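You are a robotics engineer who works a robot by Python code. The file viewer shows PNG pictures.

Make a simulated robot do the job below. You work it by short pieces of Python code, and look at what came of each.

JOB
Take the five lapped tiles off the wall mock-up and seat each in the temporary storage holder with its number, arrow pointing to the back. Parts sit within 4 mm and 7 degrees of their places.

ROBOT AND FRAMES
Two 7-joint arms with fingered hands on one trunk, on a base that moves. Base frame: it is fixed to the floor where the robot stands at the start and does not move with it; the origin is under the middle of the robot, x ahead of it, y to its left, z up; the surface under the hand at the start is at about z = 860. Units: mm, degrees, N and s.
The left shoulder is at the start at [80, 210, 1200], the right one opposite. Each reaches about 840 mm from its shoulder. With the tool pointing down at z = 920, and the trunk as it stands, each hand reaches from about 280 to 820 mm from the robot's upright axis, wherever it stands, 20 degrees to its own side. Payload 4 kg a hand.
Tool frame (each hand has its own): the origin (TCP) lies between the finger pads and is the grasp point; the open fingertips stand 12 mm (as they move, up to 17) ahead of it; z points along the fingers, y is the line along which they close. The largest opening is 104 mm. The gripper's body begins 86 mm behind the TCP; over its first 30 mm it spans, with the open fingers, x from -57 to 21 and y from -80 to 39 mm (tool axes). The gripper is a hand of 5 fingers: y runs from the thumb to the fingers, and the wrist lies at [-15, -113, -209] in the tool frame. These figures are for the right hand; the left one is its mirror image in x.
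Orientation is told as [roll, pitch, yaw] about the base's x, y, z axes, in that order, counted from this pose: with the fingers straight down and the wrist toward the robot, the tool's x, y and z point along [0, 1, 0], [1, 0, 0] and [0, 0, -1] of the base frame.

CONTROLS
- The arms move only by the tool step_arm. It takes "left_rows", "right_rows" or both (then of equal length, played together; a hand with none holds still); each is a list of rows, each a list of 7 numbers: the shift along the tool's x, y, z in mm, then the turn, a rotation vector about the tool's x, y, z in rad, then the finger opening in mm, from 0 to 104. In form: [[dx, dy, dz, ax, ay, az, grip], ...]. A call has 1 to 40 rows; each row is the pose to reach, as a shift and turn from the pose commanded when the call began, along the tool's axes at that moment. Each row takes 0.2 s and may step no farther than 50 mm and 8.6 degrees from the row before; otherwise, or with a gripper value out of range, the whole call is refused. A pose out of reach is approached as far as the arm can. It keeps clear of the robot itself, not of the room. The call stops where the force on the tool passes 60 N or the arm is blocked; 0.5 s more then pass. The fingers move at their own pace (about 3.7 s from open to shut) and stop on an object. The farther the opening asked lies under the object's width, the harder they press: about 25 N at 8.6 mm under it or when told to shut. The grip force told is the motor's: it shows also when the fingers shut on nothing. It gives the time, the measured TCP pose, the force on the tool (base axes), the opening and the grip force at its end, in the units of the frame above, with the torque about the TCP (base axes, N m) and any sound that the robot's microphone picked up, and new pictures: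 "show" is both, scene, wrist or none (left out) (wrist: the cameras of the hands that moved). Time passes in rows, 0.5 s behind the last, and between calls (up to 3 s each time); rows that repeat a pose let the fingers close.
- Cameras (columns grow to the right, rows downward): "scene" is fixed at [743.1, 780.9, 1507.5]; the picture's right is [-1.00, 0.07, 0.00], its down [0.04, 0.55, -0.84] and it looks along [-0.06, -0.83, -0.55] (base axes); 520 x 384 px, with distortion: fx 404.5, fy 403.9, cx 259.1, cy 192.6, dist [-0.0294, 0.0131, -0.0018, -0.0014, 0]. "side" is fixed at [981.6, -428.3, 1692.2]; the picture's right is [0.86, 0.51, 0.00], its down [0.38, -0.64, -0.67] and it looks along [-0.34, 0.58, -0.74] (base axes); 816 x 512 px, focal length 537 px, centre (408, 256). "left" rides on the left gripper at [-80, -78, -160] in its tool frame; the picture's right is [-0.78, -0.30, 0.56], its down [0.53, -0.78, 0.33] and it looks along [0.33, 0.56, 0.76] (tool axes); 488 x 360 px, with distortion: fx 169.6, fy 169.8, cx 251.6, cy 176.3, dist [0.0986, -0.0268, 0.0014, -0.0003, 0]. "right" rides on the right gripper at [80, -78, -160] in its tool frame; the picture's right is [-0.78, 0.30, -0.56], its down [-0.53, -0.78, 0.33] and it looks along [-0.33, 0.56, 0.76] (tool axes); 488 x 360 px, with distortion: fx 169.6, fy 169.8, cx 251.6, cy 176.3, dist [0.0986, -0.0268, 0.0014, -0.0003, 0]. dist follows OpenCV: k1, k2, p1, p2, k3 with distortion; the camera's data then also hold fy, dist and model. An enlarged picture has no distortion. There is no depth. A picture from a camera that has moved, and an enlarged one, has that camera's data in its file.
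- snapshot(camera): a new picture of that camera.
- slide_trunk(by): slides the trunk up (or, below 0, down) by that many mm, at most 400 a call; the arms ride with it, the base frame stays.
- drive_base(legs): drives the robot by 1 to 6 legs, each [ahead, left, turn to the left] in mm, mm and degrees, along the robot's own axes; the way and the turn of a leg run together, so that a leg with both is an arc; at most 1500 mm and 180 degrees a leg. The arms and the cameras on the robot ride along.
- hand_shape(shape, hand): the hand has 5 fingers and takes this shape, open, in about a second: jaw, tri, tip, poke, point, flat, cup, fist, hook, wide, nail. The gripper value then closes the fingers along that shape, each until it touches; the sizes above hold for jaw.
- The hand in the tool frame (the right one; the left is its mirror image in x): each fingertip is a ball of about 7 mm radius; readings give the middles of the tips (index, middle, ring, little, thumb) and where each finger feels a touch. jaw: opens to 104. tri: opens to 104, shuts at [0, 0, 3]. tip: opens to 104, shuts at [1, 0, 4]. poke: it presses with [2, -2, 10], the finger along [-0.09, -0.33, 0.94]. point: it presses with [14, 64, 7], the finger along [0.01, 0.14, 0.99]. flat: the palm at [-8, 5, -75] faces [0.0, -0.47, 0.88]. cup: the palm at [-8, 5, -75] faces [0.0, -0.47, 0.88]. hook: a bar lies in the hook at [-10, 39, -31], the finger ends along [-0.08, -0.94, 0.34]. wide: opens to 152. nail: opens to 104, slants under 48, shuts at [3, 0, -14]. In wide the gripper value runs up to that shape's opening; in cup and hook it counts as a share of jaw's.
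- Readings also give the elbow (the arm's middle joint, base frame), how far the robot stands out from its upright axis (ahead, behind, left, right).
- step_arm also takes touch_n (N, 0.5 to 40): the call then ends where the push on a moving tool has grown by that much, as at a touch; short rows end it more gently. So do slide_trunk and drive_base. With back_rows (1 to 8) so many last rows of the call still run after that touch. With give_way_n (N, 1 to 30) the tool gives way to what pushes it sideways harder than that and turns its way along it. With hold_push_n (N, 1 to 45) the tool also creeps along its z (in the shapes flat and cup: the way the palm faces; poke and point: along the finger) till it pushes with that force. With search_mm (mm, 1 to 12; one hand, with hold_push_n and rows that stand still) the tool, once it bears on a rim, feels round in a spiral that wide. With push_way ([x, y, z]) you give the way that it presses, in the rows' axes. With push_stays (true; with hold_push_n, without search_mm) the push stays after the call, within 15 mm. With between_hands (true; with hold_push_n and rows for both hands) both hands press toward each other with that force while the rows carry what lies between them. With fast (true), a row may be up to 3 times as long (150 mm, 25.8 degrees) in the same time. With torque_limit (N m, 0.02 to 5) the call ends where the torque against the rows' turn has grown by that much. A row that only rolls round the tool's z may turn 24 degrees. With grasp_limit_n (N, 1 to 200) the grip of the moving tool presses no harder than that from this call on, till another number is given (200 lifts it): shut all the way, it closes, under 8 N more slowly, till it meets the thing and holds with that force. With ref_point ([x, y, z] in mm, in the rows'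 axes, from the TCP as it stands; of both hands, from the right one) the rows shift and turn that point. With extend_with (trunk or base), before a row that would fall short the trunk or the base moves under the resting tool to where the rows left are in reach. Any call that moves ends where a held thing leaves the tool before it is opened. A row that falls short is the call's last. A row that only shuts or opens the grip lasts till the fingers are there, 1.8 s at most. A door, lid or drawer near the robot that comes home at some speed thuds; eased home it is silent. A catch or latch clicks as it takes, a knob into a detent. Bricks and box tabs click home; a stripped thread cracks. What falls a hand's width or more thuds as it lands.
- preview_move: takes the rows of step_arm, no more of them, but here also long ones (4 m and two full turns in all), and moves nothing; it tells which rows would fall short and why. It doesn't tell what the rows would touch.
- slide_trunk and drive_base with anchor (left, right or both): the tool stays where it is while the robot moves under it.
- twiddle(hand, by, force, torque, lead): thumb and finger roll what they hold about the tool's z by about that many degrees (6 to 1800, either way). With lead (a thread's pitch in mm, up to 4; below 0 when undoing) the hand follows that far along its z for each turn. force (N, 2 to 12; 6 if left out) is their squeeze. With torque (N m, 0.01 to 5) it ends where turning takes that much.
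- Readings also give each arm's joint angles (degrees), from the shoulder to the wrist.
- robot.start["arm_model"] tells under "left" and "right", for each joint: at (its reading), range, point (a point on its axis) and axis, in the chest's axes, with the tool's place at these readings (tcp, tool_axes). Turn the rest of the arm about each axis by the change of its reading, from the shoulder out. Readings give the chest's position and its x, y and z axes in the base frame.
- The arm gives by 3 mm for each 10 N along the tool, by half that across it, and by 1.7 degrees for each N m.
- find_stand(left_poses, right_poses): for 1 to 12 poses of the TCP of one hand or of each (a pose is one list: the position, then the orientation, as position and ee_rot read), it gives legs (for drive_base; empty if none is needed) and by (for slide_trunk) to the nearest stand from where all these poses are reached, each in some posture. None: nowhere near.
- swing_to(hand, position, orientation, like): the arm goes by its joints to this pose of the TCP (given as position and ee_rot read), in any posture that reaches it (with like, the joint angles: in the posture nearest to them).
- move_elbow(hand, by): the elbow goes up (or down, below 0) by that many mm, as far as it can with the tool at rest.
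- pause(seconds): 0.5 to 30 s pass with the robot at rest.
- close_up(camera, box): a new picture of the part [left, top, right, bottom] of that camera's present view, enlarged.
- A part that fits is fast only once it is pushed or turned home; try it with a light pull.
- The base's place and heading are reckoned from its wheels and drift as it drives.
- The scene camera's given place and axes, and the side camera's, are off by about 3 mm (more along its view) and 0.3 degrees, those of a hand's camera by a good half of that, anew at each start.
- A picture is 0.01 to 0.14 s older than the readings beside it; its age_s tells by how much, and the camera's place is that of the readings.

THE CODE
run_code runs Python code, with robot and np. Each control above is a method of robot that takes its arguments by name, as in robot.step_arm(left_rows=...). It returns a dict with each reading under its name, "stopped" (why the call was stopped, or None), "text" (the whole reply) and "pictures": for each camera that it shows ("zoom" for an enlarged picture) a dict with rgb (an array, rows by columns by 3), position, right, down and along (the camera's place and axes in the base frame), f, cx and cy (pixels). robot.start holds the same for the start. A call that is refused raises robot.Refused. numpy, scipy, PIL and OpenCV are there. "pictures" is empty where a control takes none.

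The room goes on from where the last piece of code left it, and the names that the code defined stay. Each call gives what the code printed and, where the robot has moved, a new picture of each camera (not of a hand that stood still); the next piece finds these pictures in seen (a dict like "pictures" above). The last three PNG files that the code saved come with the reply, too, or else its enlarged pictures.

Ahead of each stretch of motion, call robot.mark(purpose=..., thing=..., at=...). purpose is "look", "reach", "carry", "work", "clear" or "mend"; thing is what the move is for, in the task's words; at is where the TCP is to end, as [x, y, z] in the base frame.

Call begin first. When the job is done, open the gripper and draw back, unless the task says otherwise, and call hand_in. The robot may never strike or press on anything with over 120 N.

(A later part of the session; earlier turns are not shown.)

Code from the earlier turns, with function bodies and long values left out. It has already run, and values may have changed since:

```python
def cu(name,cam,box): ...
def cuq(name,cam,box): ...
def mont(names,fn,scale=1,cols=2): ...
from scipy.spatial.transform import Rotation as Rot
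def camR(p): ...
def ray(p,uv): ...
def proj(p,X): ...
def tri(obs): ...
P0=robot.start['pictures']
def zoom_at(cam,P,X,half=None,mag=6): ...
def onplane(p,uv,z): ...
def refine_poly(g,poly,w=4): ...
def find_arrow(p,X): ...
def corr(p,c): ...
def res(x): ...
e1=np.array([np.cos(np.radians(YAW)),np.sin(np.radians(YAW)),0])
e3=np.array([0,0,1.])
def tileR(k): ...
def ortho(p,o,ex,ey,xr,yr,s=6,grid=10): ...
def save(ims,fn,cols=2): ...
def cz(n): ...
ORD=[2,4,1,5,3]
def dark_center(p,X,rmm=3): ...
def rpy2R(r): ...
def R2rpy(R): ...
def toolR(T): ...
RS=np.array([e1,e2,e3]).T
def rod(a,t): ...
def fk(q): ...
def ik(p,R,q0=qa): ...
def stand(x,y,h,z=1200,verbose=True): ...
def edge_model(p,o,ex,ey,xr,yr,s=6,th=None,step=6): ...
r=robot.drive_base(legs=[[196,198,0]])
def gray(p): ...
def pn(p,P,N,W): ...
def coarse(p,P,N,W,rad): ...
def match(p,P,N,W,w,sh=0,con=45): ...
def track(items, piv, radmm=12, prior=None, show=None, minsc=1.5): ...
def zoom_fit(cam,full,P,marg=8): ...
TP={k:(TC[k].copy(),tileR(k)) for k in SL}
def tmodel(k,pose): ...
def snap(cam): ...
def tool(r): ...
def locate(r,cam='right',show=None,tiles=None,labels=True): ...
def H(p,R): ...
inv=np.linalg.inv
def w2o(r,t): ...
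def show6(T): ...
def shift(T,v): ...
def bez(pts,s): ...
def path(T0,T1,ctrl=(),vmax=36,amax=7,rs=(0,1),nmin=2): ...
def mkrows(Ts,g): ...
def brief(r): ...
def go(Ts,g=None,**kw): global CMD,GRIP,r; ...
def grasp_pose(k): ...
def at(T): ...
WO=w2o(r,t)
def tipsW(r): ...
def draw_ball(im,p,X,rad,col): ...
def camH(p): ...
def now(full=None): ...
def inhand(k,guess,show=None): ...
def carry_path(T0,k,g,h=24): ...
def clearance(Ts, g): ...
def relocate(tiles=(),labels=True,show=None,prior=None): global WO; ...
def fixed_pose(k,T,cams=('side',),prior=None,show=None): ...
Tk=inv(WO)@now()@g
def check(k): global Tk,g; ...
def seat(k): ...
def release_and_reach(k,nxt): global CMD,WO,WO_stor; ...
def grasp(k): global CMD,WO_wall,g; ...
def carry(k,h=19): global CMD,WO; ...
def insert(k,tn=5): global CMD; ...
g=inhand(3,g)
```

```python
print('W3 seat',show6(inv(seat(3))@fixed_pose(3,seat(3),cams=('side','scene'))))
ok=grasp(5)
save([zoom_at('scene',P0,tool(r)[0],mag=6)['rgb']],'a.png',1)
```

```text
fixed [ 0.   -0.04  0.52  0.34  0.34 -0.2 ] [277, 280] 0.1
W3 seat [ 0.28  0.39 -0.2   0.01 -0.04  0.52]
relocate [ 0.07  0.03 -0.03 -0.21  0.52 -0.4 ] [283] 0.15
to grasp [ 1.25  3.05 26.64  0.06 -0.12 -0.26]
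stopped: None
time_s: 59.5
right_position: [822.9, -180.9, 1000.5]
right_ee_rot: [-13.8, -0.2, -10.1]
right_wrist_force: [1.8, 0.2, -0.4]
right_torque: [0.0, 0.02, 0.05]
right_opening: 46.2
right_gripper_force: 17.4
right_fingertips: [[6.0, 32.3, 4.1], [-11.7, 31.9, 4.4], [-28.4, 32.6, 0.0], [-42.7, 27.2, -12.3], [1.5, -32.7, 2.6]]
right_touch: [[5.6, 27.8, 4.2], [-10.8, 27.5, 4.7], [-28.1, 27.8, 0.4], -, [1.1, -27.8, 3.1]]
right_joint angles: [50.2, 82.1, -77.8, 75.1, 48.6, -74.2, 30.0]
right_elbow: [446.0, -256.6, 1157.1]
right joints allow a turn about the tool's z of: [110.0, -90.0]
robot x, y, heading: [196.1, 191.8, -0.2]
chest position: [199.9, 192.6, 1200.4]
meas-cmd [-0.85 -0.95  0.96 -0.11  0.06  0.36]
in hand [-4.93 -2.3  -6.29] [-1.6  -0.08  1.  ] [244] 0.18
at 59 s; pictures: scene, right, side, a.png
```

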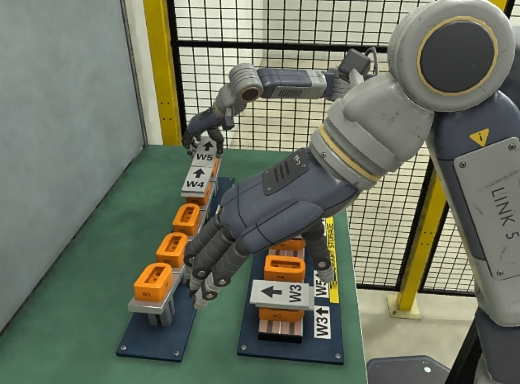

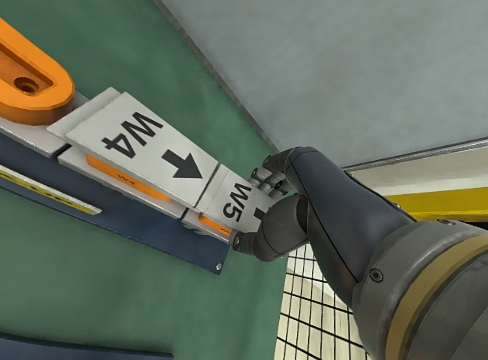

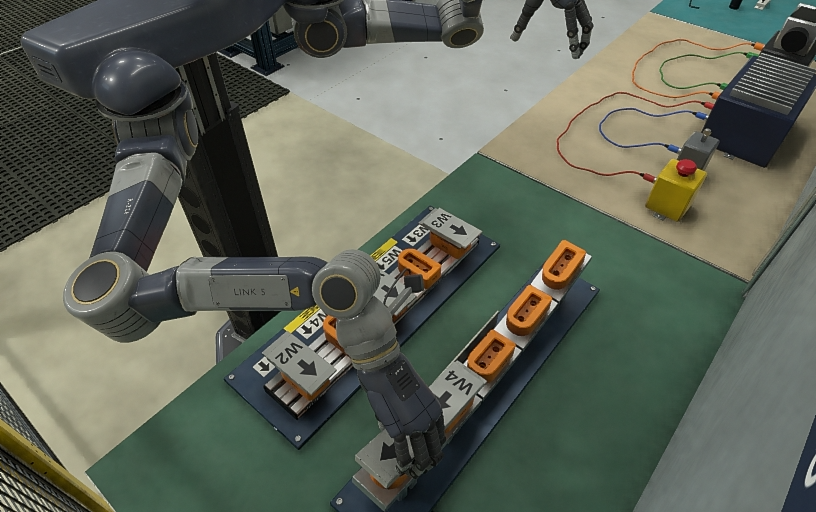

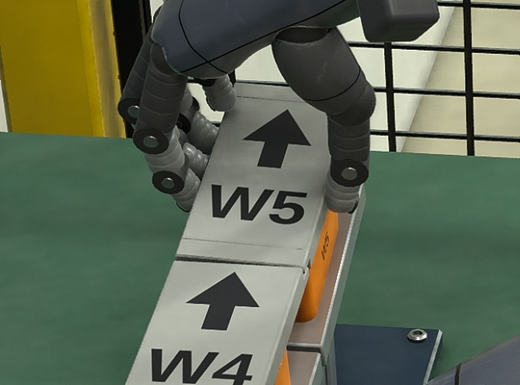

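```python
g0=g; g=inhand(5,g)
if np.abs(show6(inv(g0)@g)).max()<0.4: carry(5)
```

```text
in hand [-4.94 -2.31 -6.28] [-1.6  -0.1   1.01] [245] 0.18
22 [ 0.  0.  1.  9. 19. 19. 20. 33. 49. 59. 69. 75. 83. 77. 73. 68. 62. 55. 50. 40. 19.  7.]
every row is in reach
stopped: None
time_s: 65.1
right_position: [647.7, 164.8, 956.3]
right_ee_rot: [-0.3, 1.6, 81.1]
right_wrist_force: [0.1, 0.3, -1.2]
right_torque: [-0.01, -0.01, -0.04]
right_opening: 47.9
right_gripper_force: 14.6
right_fingertips: [[5.3, 31.7, 4.0], [-11.7, 31.9, 4.4], [-27.4, 32.4, 0.1], [-42.7, 27.2, -12.3], [0.9, -34.2, 2.9]]
right_touch: [[5.5, 27.6, 3.3], [-11.2, 27.1, 3.5], [-26.9, 27.3, 0.7], -, [0.5, -28.5, 3.2]]
right_joint angles: [34.6, 68.8, -76.3, 95.4, 84.5, -72.6, -26.2]
right_elbow: [494.2, -191.7, 1087.4]
right joints allow a turn about the tool's z of: [180.0, -150.0]
robot x, y, heading: [196.1, 191.8, -0.2]
chest position: [199.4, 193.3, 1199.6]
meas-cmd [-1.6  -0.08  0.02 -0.07 -0.22  0.12]
at 65 s; pictures: scene, right, side, 295_zoom.png
```

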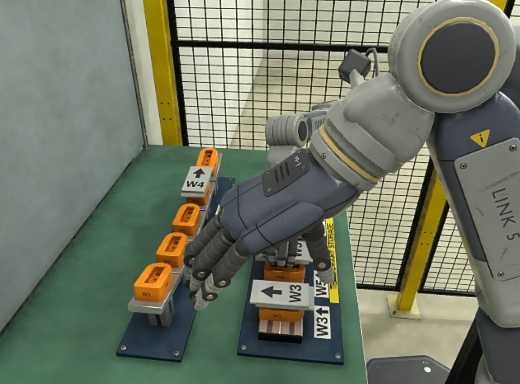

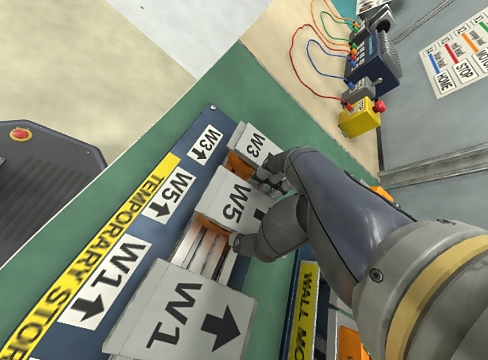

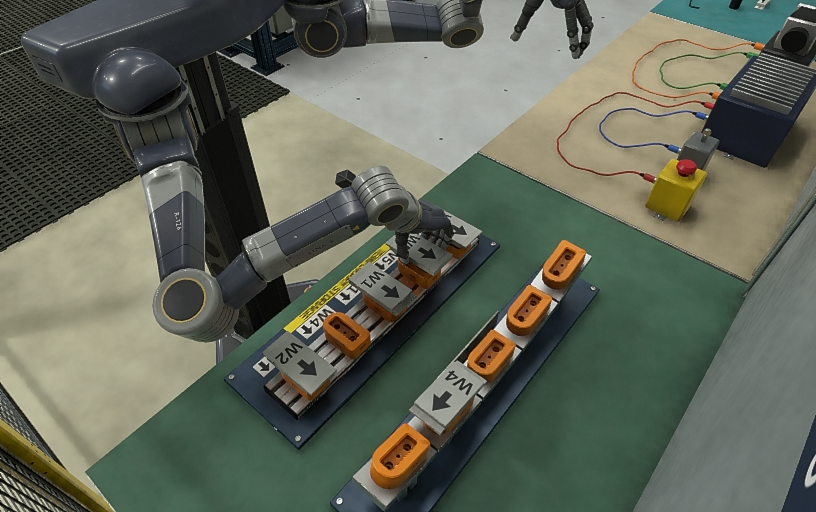

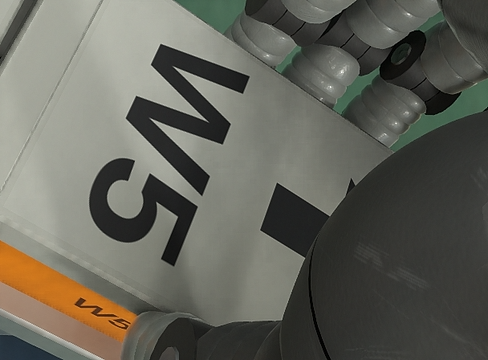

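```python
f=check(5)
if np.abs(f[:2]).max()<4.5 and 16<f[2]<22: f=insert(5)
save([zoom_at('side',P0,seat(5)[:3,3],mag=5)['rgb']],'a.png',1)
```

```text
rest-cmd [-1.85  0.28  1.34  0.06 -0.1   0.05]
relocate [ 0.03  0.06 -0.02  0.41  0.17 -0.31] [252, 262, 269] 0.2
in hand [-5.19 -3.21 -6.15] [-1.23 -0.57  0.21] [244] 0.19
tile-seat [ 1.79 -0.89 17.86 -0.44 -0.63  0.77] foot [ 2.16 -1.14 17.87]
stopped: None
time_s: 66.9
right_position: [645.2, 166.5, 938.3]
right_ee_rot: [0.5, 1.1, 80.6]
right_wrist_force: [-0.4, 0.5, 0.1]
right_torque: [0.02, 0.01, 0.02]
right_opening: 48.2
right_gripper_force: 14.8
right_fingertips: [[5.3, 31.7, 4.0], [-11.7, 31.9, 4.4], [-27.4, 32.4, 0.1], [-42.7, 27.2, -12.3], [0.9, -34.2, 2.9]]
right_touch: [[6.6, 26.9, 3.9], [-10.4, 27.0, 4.1], [-26.8, 27.4, 0.8], -, [0.6, -28.3, 2.8]]
right_joint angles: [35.2, 66.1, -77.9, 95.2, 82.7, -71.0, -27.0]
right_elbow: [485.4, -191.3, 1076.4]
right joints allow a turn about the tool's z of: [180.0, -150.0]
robot x, y, heading: [196.1, 191.8, -0.2]
chest position: [199.3, 193.3, 1199.7]
meas-cmd [ 1.24 -0.13 -3.11 -0.18  0.06 -0.19]
rest-cmd [ 1.38  0.01 -2.69  0.02 -0.03 -0.31]
relocate [ 0.02  0.06  0.05 -0.71  0.4   0.93] [253, 262, 269] 0.2
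in hand [-5.15 -3.28 -6.28] [-1.09 -0.27  0.45] [240] 0.16
tile-seat [-0.64 -0.25 -0.09 -0.17  0.21  0.02] foot [-0.76 -0.35 -0.09]
at 67 s; pictures: scene, right, side, a.png
```

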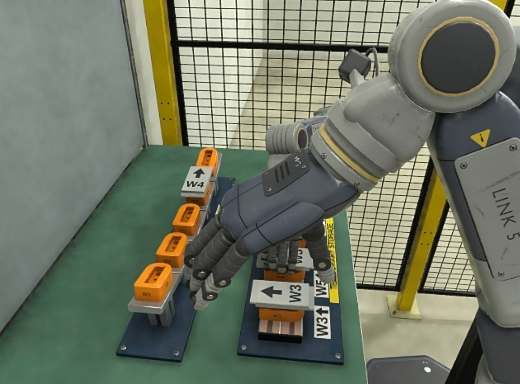

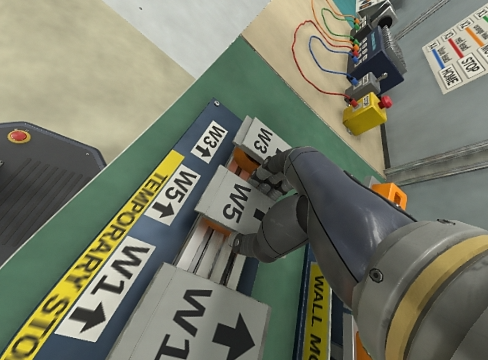

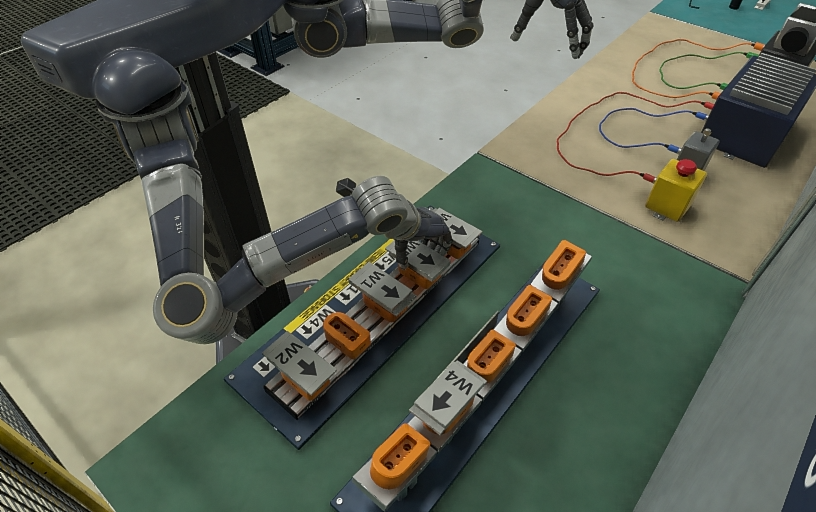

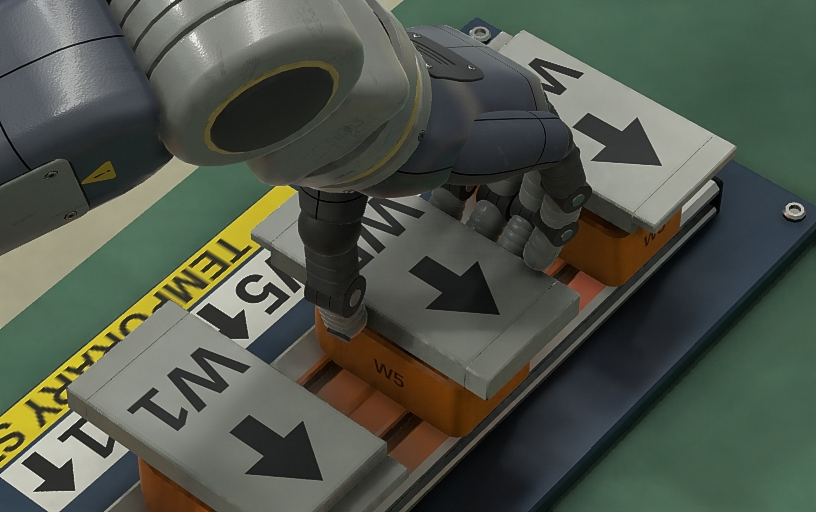

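```python
G=H([-5.5,-1.8,-4.3],np.diag([-1,1,-1.]))
release_and_reach(5,4)
```

```text
stopped: None
time_s: 68.9
right_position: [644.0, 166.2, 969.6]
right_ee_rot: [0.5, 1.1, 80.6]
right_wrist_force: [0.3, 1.5, -0.8]
right_torque: [0.0, 0.0, -0.02]
right_opening: 71.5
right_gripper_force: 0.0
right_fingertips: [[5.6, 42.6, 4.5], [-10.7, 43.3, 4.2], [-27.2, 43.7, 0.0], [-40.8, 43.6, -13.1], [-0.6, -44.0, 2.8]]
right_joint angles: [34.2, 69.2, -74.3, 96.0, 85.1, -74.2, -24.7]
right_elbow: [494.7, -191.7, 1090.2]
right joints allow a turn about the tool's z of: [200.0, -150.0]
robot x, y, heading: [196.1, 191.8, -0.2]
chest position: [199.3, 193.4, 1199.6]
meas-cmd [ 0.99 -0.62  0.3  -0.2   0.09  0.13]
low [[-207. -196. -176. -155. -134. -113.  -93.  -74.  -55.  -37.  -19.   -2.   15.   33.   44.   49.]
 [ 969.  987. 1004. 1016. 1024. 1030. 1035. 1038. 1040. 1041. 1041. 1039. 1034. 1023. 1009.  999.]]
every row is in reach
stopped: None
time_s: 72.7
right_position: [840.6, -70.4, 1010.8]
right_ee_rot: [-6.9, 0.3, -10.1]
right_wrist_force: [-0.5, 0.4, -0.3]
right_torque: [-0.04, 0.01, 0.0]
right_opening: 71.5
right_gripper_force: 0.1
right_fingertips: [[5.6, 42.6, 4.5], [-10.7, 43.3, 4.2], [-27.2, 43.7, 0.0], [-40.8, 43.6, -13.1], [-0.6, -44.0, 2.8]]
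right_joint angles: [39.0, 83.9, -77.0, 74.4, 50.9, -77.7, 41.7]
right_elbow: [496.8, -221.4, 1161.9]
right joints allow a turn about the tool's z of: [100.0, -90.0]
robot x, y, heading: [196.1, 191.8, -0.2]
chest position: [200.7, 193.7, 1198.9]
meas-cmd [ 0.21 -2.22 -0.17  0.34 -0.04  0.29]
at 73 s; pictures: scene, right, side
```

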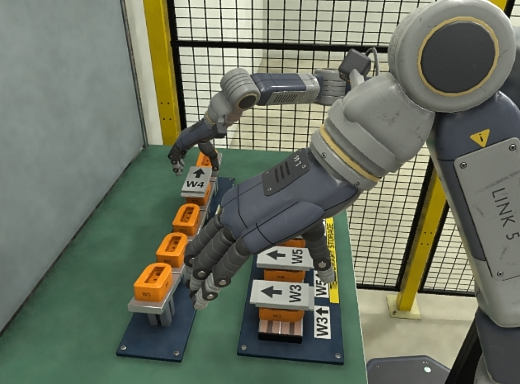

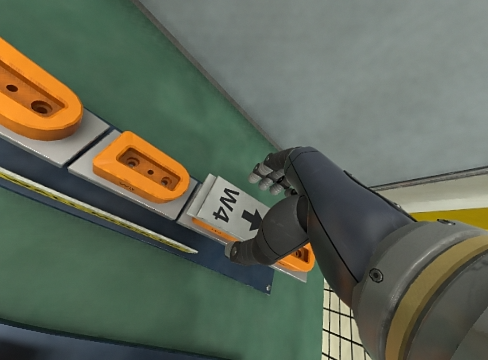

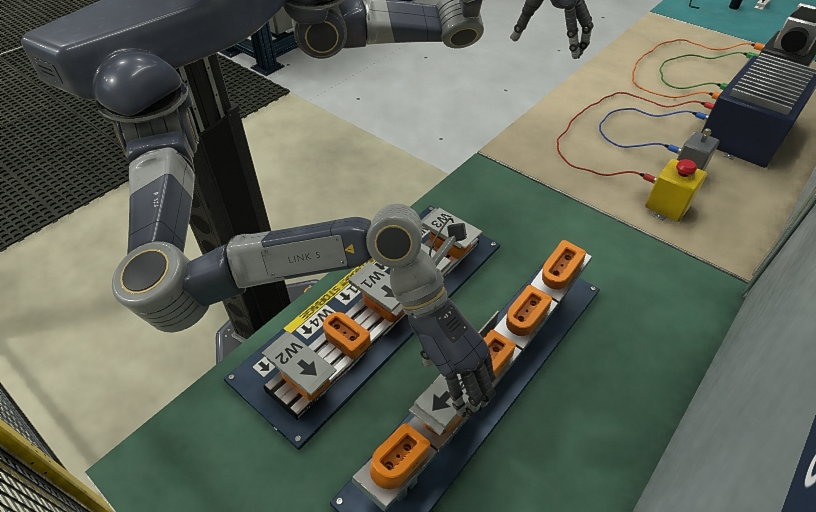

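```python
ok=grasp(4)
save([zoom_at('scene',P0,tool(r)[0],mag=6)['rgb']],'a.png',1)
```

```text
relocate [-0.03 -0.03  0.02  1.76 -0.65  0.46] [265] 0.11
to grasp [ 0.3   2.69 26.99 -0.42  0.03 -0.17]
stopped: None
time_s: 75.0
right_position: [842.1, -76.2, 982.6]
right_ee_rot: [-6.9, -0.2, -10.0]
right_wrist_force: [-1.2, -0.3, -0.3]
right_torque: [0.01, 0.03, 0.0]
right_opening: 46.1
right_gripper_force: 16.4
right_fingertips: [[6.1, 32.1, 4.0], [-10.7, 32.0, 4.6], [-27.6, 31.7, 0.4], [-42.7, 28.9, -11.1], [1.0, -32.5, 3.0]]
right_touch: [[5.6, 28.4, 4.1], [-11.7, 28.1, 4.0], [-28.2, 27.6, -0.2], -, [1.2, -28.1, 3.8]]
right_joint angles: [39.8, 80.7, -78.5, 74.3, 48.0, -74.7, 42.0]
right_elbow: [487.5, -221.4, 1149.9]
right joints allow a turn about the tool's z of: [100.0, -90.0]
robot x, y, heading: [196.0, 191.8, -0.2]
chest position: [200.7, 193.6, 1198.9]
meas-cmd [-1.43 -1.62  0.9  -0.14 -0.02  0.26]
in hand [-3.38 -1.99 -4.54] [-0.15 -0.03  1.73] [236] 0.1
at 75 s; pictures: scene, right, side, a.png
```

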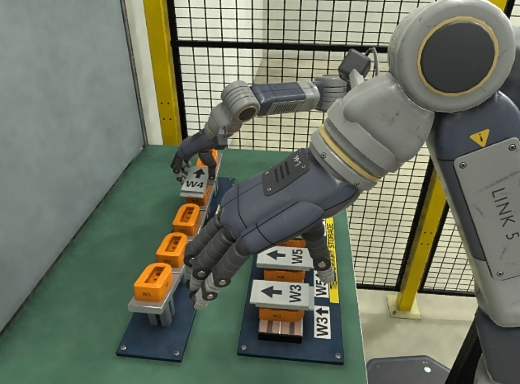

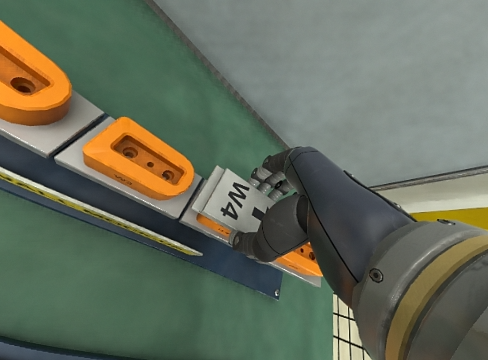

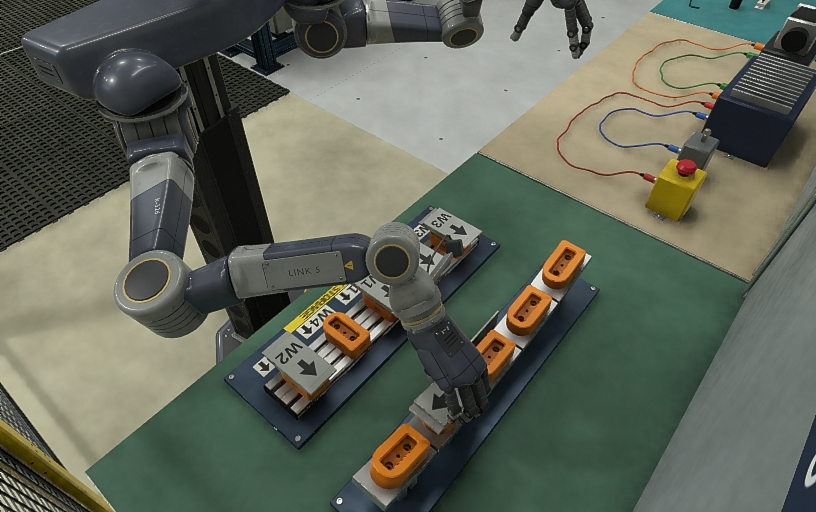

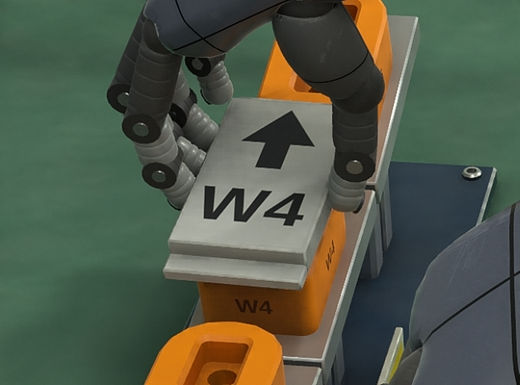

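```python
g=H(g[:3,3]+[-0.4,-0.85,0],Rot.from_rotvec(np.radians([0,0,-0.9])).as_matrix()@g[:3,:3])
carry(4)
```

```text
21 [ 0.  0.  0.  8. 18. 26. 37. 50. 62. 72. 78. 84. 87. 84. 82. 79. 72. 61. 40. 19.  7.]
every row is in reach
stopped: None
time_s: 79.9
right_position: [611.9, -30.6, 956.4]
right_ee_rot: [-0.4, 0.2, 80.8]
right_wrist_force: [-0.1, -0.3, -1.1]
right_torque: [0.0, -0.01, -0.04]
right_opening: 48.7
right_gripper_force: 16.2
right_fingertips: [[6.1, 32.1, 4.0], [-10.9, 32.9, 3.5], [-27.4, 33.0, 0.4], [-42.9, 28.1, -12.3], [-0.2, -33.1, 3.2]]
right_touch: [[5.9, 28.1, 3.2], [-11.0, 28.1, 4.0], [-27.0, 28.2, -0.5], -, [0.3, -28.3, 3.2]]
right_joint angles: [68.8, 64.2, -74.3, 100.2, 96.1, -86.6, -53.4]
right_elbow: [353.7, -273.4, 1065.3]
right joints allow a turn about the tool's z of: [190.0, -140.0]
robot x, y, heading: [196.1, 191.8, -0.2]
chest position: [198.6, 194.0, 1200.2]
meas-cmd [ 1.33  0.24  2.5   0.   -0.36  0.28]
at 80 s; pictures: scene, right, side
```

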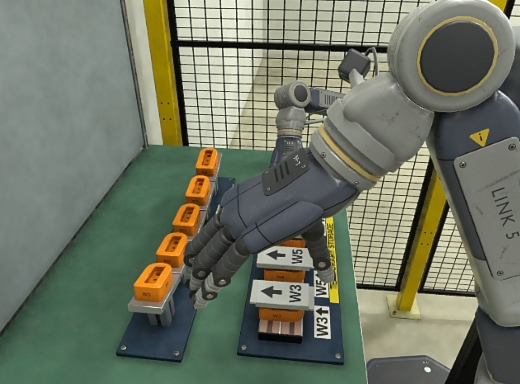

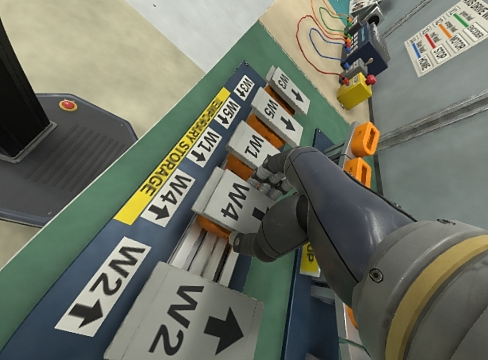

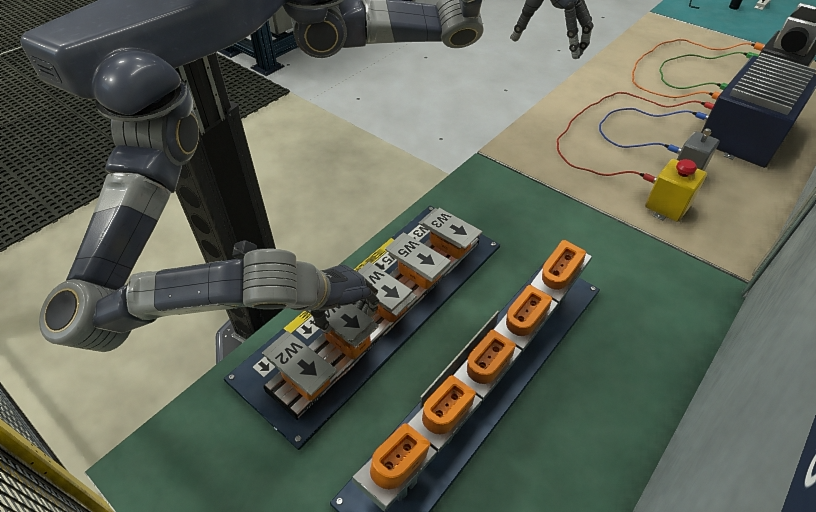

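```python
f=check(4)
if np.abs(f[:2]).max()<4.5 and 16<f[2]<22: f=insert(4)
save([zoom_at('side',P0,seat(4)[:3,3],mag=5)['rgb']],'a.png',1)
```

```text
rest-cmd [-0.14  0.26  2.58  0.11 -0.35  0.16]
relocate [-0.01  0.15 -0.07  1.42 -0.05  0.04] [250, 276, 249, 260, 260] 0.14
in hand [-3.88 -2.17 -4.53] [-0.06  0.03  0.77] [237] 0.11
tile-seat [-1.19  0.72 16.39 -0.15 -0.44 -0.03] foot [-0.94  0.63 16.39]
stopped: None
time_s: 81.8
right_position: [615.0, -33.0, 939.1]
right_ee_rot: [0.0, 0.2, 80.7]
right_wrist_force: [-0.4, -0.8, 3.4]
right_torque: [-0.04, 0.0, -0.02]
right_opening: 48.7
right_gripper_force: 16.4
right_fingertips: [[6.1, 32.1, 4.0], [-10.9, 32.9, 3.5], [-27.4, 33.0, 0.4], [-42.9, 28.1, -12.3], [-0.2, -33.1, 3.2]]
right_touch: [[6.2, 28.2, 3.8], [-11.1, 27.6, 3.2], [-26.8, 28.1, 0.4], -, [-0.3, -28.2, 3.0]]
right_joint angles: [69.0, 62.3, -75.8, 98.7, 94.5, -85.9, -55.3]
right_elbow: [349.5, -269.6, 1058.2]
right joints allow a turn about the tool's z of: [120.0, -140.0]
robot x, y, heading: [196.1, 191.8, -0.2]
chest position: [198.3, 194.2, 1200.2]
meas-cmd [-0.83 -1.16 -1.14  0.05 -0.05  0.25]
rest-cmd [-0.56 -2.49 -1.27  0.08  0.04  0.09]
relocate [ 0.07 -0.06 -0.03 -0.77 -1.85 -0.33] [250, 276, 251, 260, 260] 0.15
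in hand [-3.89 -2.22 -4.79] [-0.06  0.07  0.76] [236] 0.11
tile-seat [ 1.04 -0.57 -0.14 -0.16  0.13 -0.05] foot [ 0.97 -0.66 -0.14]
at 82 s; pictures: scene, right, side, a.png
```

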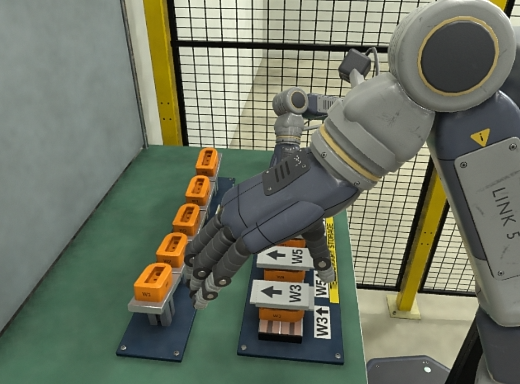

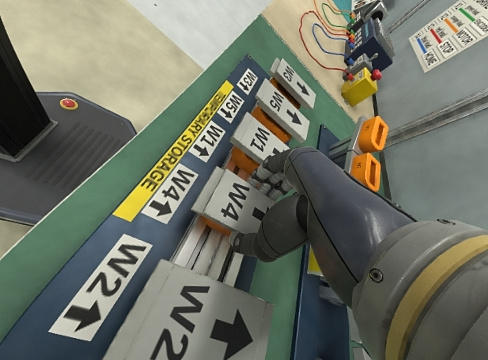

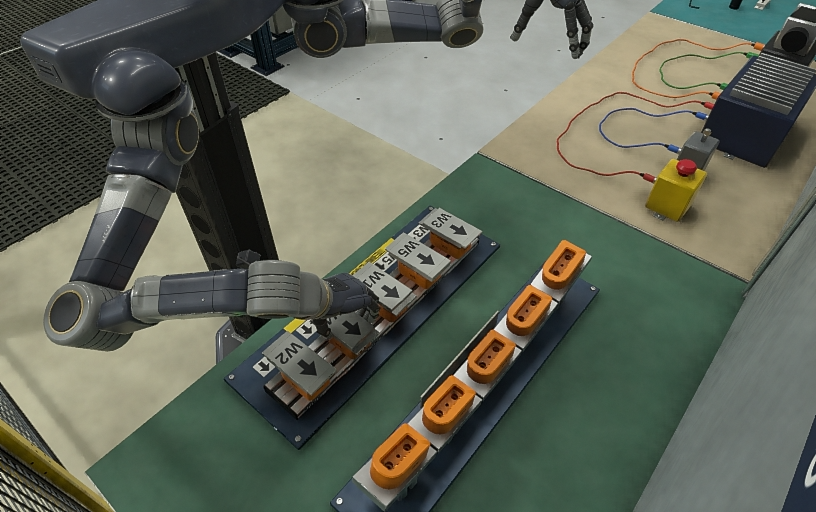

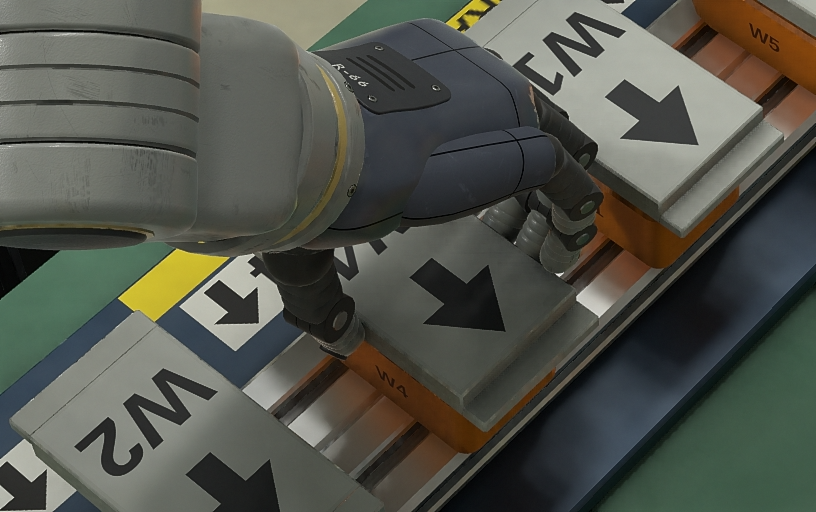

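```python
CMD=now(); TP[4]=(seat(4)[:3,3],RS)
Ts=[CMD]+[shift(CMD,e3*d) for d in (5,18,38)]
for dz,db,a in [(62,3,2),(87,10,7),(110,21,14),(130,35,21),(144,48,28),(152,57,33),(155,60,35)]:
    T=shift(CMD,e3*dz-e1*db); T[:3,:3]=rod(e3,np.radians(-a))@T[:3,:3]; Ts.append(T)
gs=[72]*5+[104]*6
pv=robot.preview_move(right_rows=mkrows(Ts,gs))['text']; print(pv)
if pv.startswith('every row'):
    robot.mark(purpose='clear',thing='tile W4',at=at(Ts[-1])); go(Ts,gs)
```

```text
every row is in reach
right fingertips at the last pose, as now bent (base frame): [[572.0, 5.0, 1089.0], [585.0, -7.0, 1089.0], [597.0, -18.0, 1093.0], [605.0, -32.0, 1105.0], [531.0, -46.0, 1090.0]]
stopped: None
time_s: 85.8
right_position: [554.3, -23.1, 1092.4]
right_ee_rot: [0.1, -0.1, 46.0]
right_wrist_force: [-0.6, 0.3, -0.1]
right_torque: [0.03, -0.01, 0.01]
right_opening: 102.0
right_gripper_force: 0.1
right_fingertips: [[5.7, 57.6, 2.5], [-10.7, 58.7, 3.7], [-28.3, 60.1, -0.2], [-42.6, 56.3, -19.5], [0.1, -60.6, 2.4]]
right_joint angles: [77.9, 80.6, -55.9, 122.7, 101.8, -86.4, -0.6]
right_elbow: [320.6, -310.2, 1139.3]
right joints allow a turn about the tool's z of: [50.0, -110.0]
robot x, y, heading: [196.1, 191.8, -0.2]
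chest position: [198.3, 194.1, 1200.1]
meas-cmd [ 1.54  0.07  1.83 -0.33  0.01 -0.14]
at 86 s; pictures: scene, right, side
```

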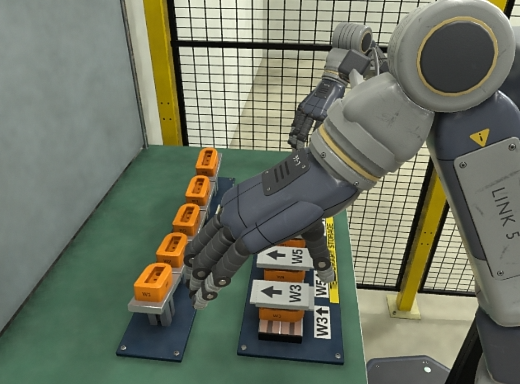

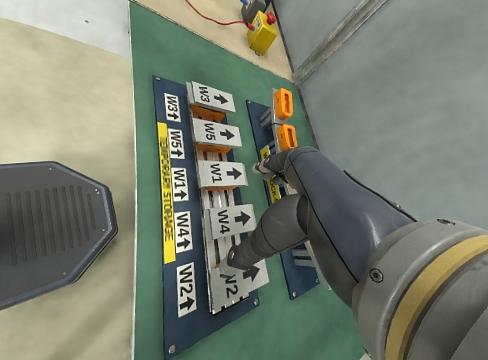

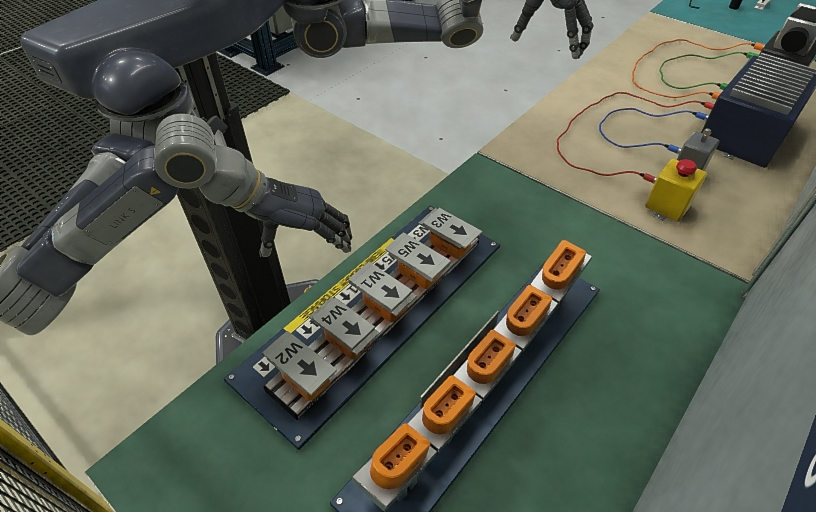

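```python
relocate(); full=snap('right'); OW=inv(WO)
def toW(p):
    q=dict(p); T=OW@camH(p); q['position']=T[:3,3]; q['right'],q['down'],q['along']=T[:3,:3].T; return q
for k in ORD:
    T=seat(k); P,N,W=tmodel(k,(T[:3,3],T[:3,:3])); items=[(zoom_fit('side',P0['side'],P),P,N,W)]
    p=zoom_fit('right',full,P@WO[:3,:3].T+WO[:3,3])
    if p is not None: items.append((toW(p),P,N,W))
    t=track(items,T[:3,3],radmm=8,minsc=0.8); print('W%d'%k,'rot',t['x'][:3],'shift',t['x'][3:]@RS,t['n'],round(t['rms'],2))
cu('final','side',[215,190,515,460])
```

```text
relocate [-0.05 -0.17  0.   -2.06  1.9   0.42] [249, 276, 255, 261, 262] 0.14
W2 rot [-0.2   0.11  0.57] shift [-0.07 -0.13 -0.23] [290, 193] 0.23
W4 rot [-0.    0.08 -0.27] shift [ 1.16 -0.59 -0.17] [280, 280] 0.1
W1 rot [-0.01  0.07 -0.05] shift [-0.45 -0.61 -0.12] [276, 277] 0.14
W5 rot [-0.03  0.07  0.21] shift [-0.59 -0.7  -0.13] [297, 293] 0.17
W3 rot [-0.03  0.06  0.55] shift [ 0.31  0.26 -0.16] [279, 275] 0.22
final {'position': array([ 981.6, -428.3, 1692.2]), 'right': array([0.86, 0.51, 0.  ]), 'down': array([ 0.38, -0.64, -0.67]), 'along': array([-0.34,  0.58, -0.74]), 'f': 1018.4, 'cx': 489.5, 'cy': 125.2, 'age_s': 0.036, 'rgb': (512, 816, 3)}
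at 86 s; pictures: final.png
```

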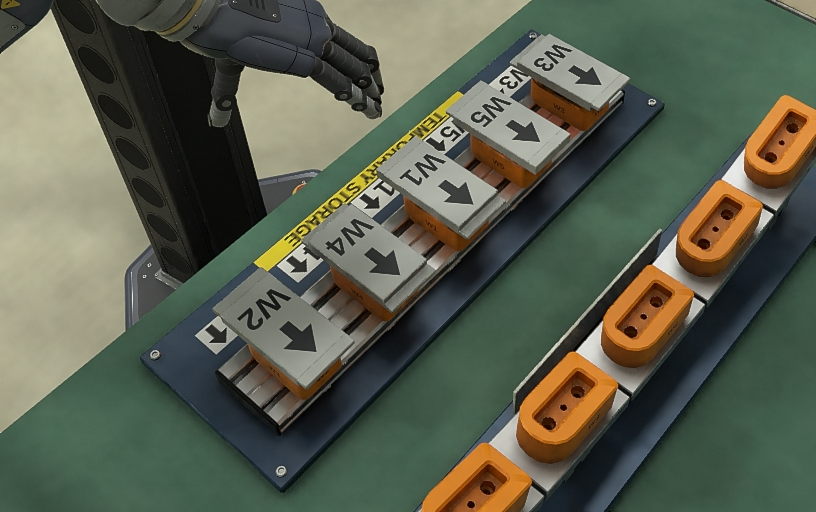

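Request:
hand_in()

```text
Handed in.
```

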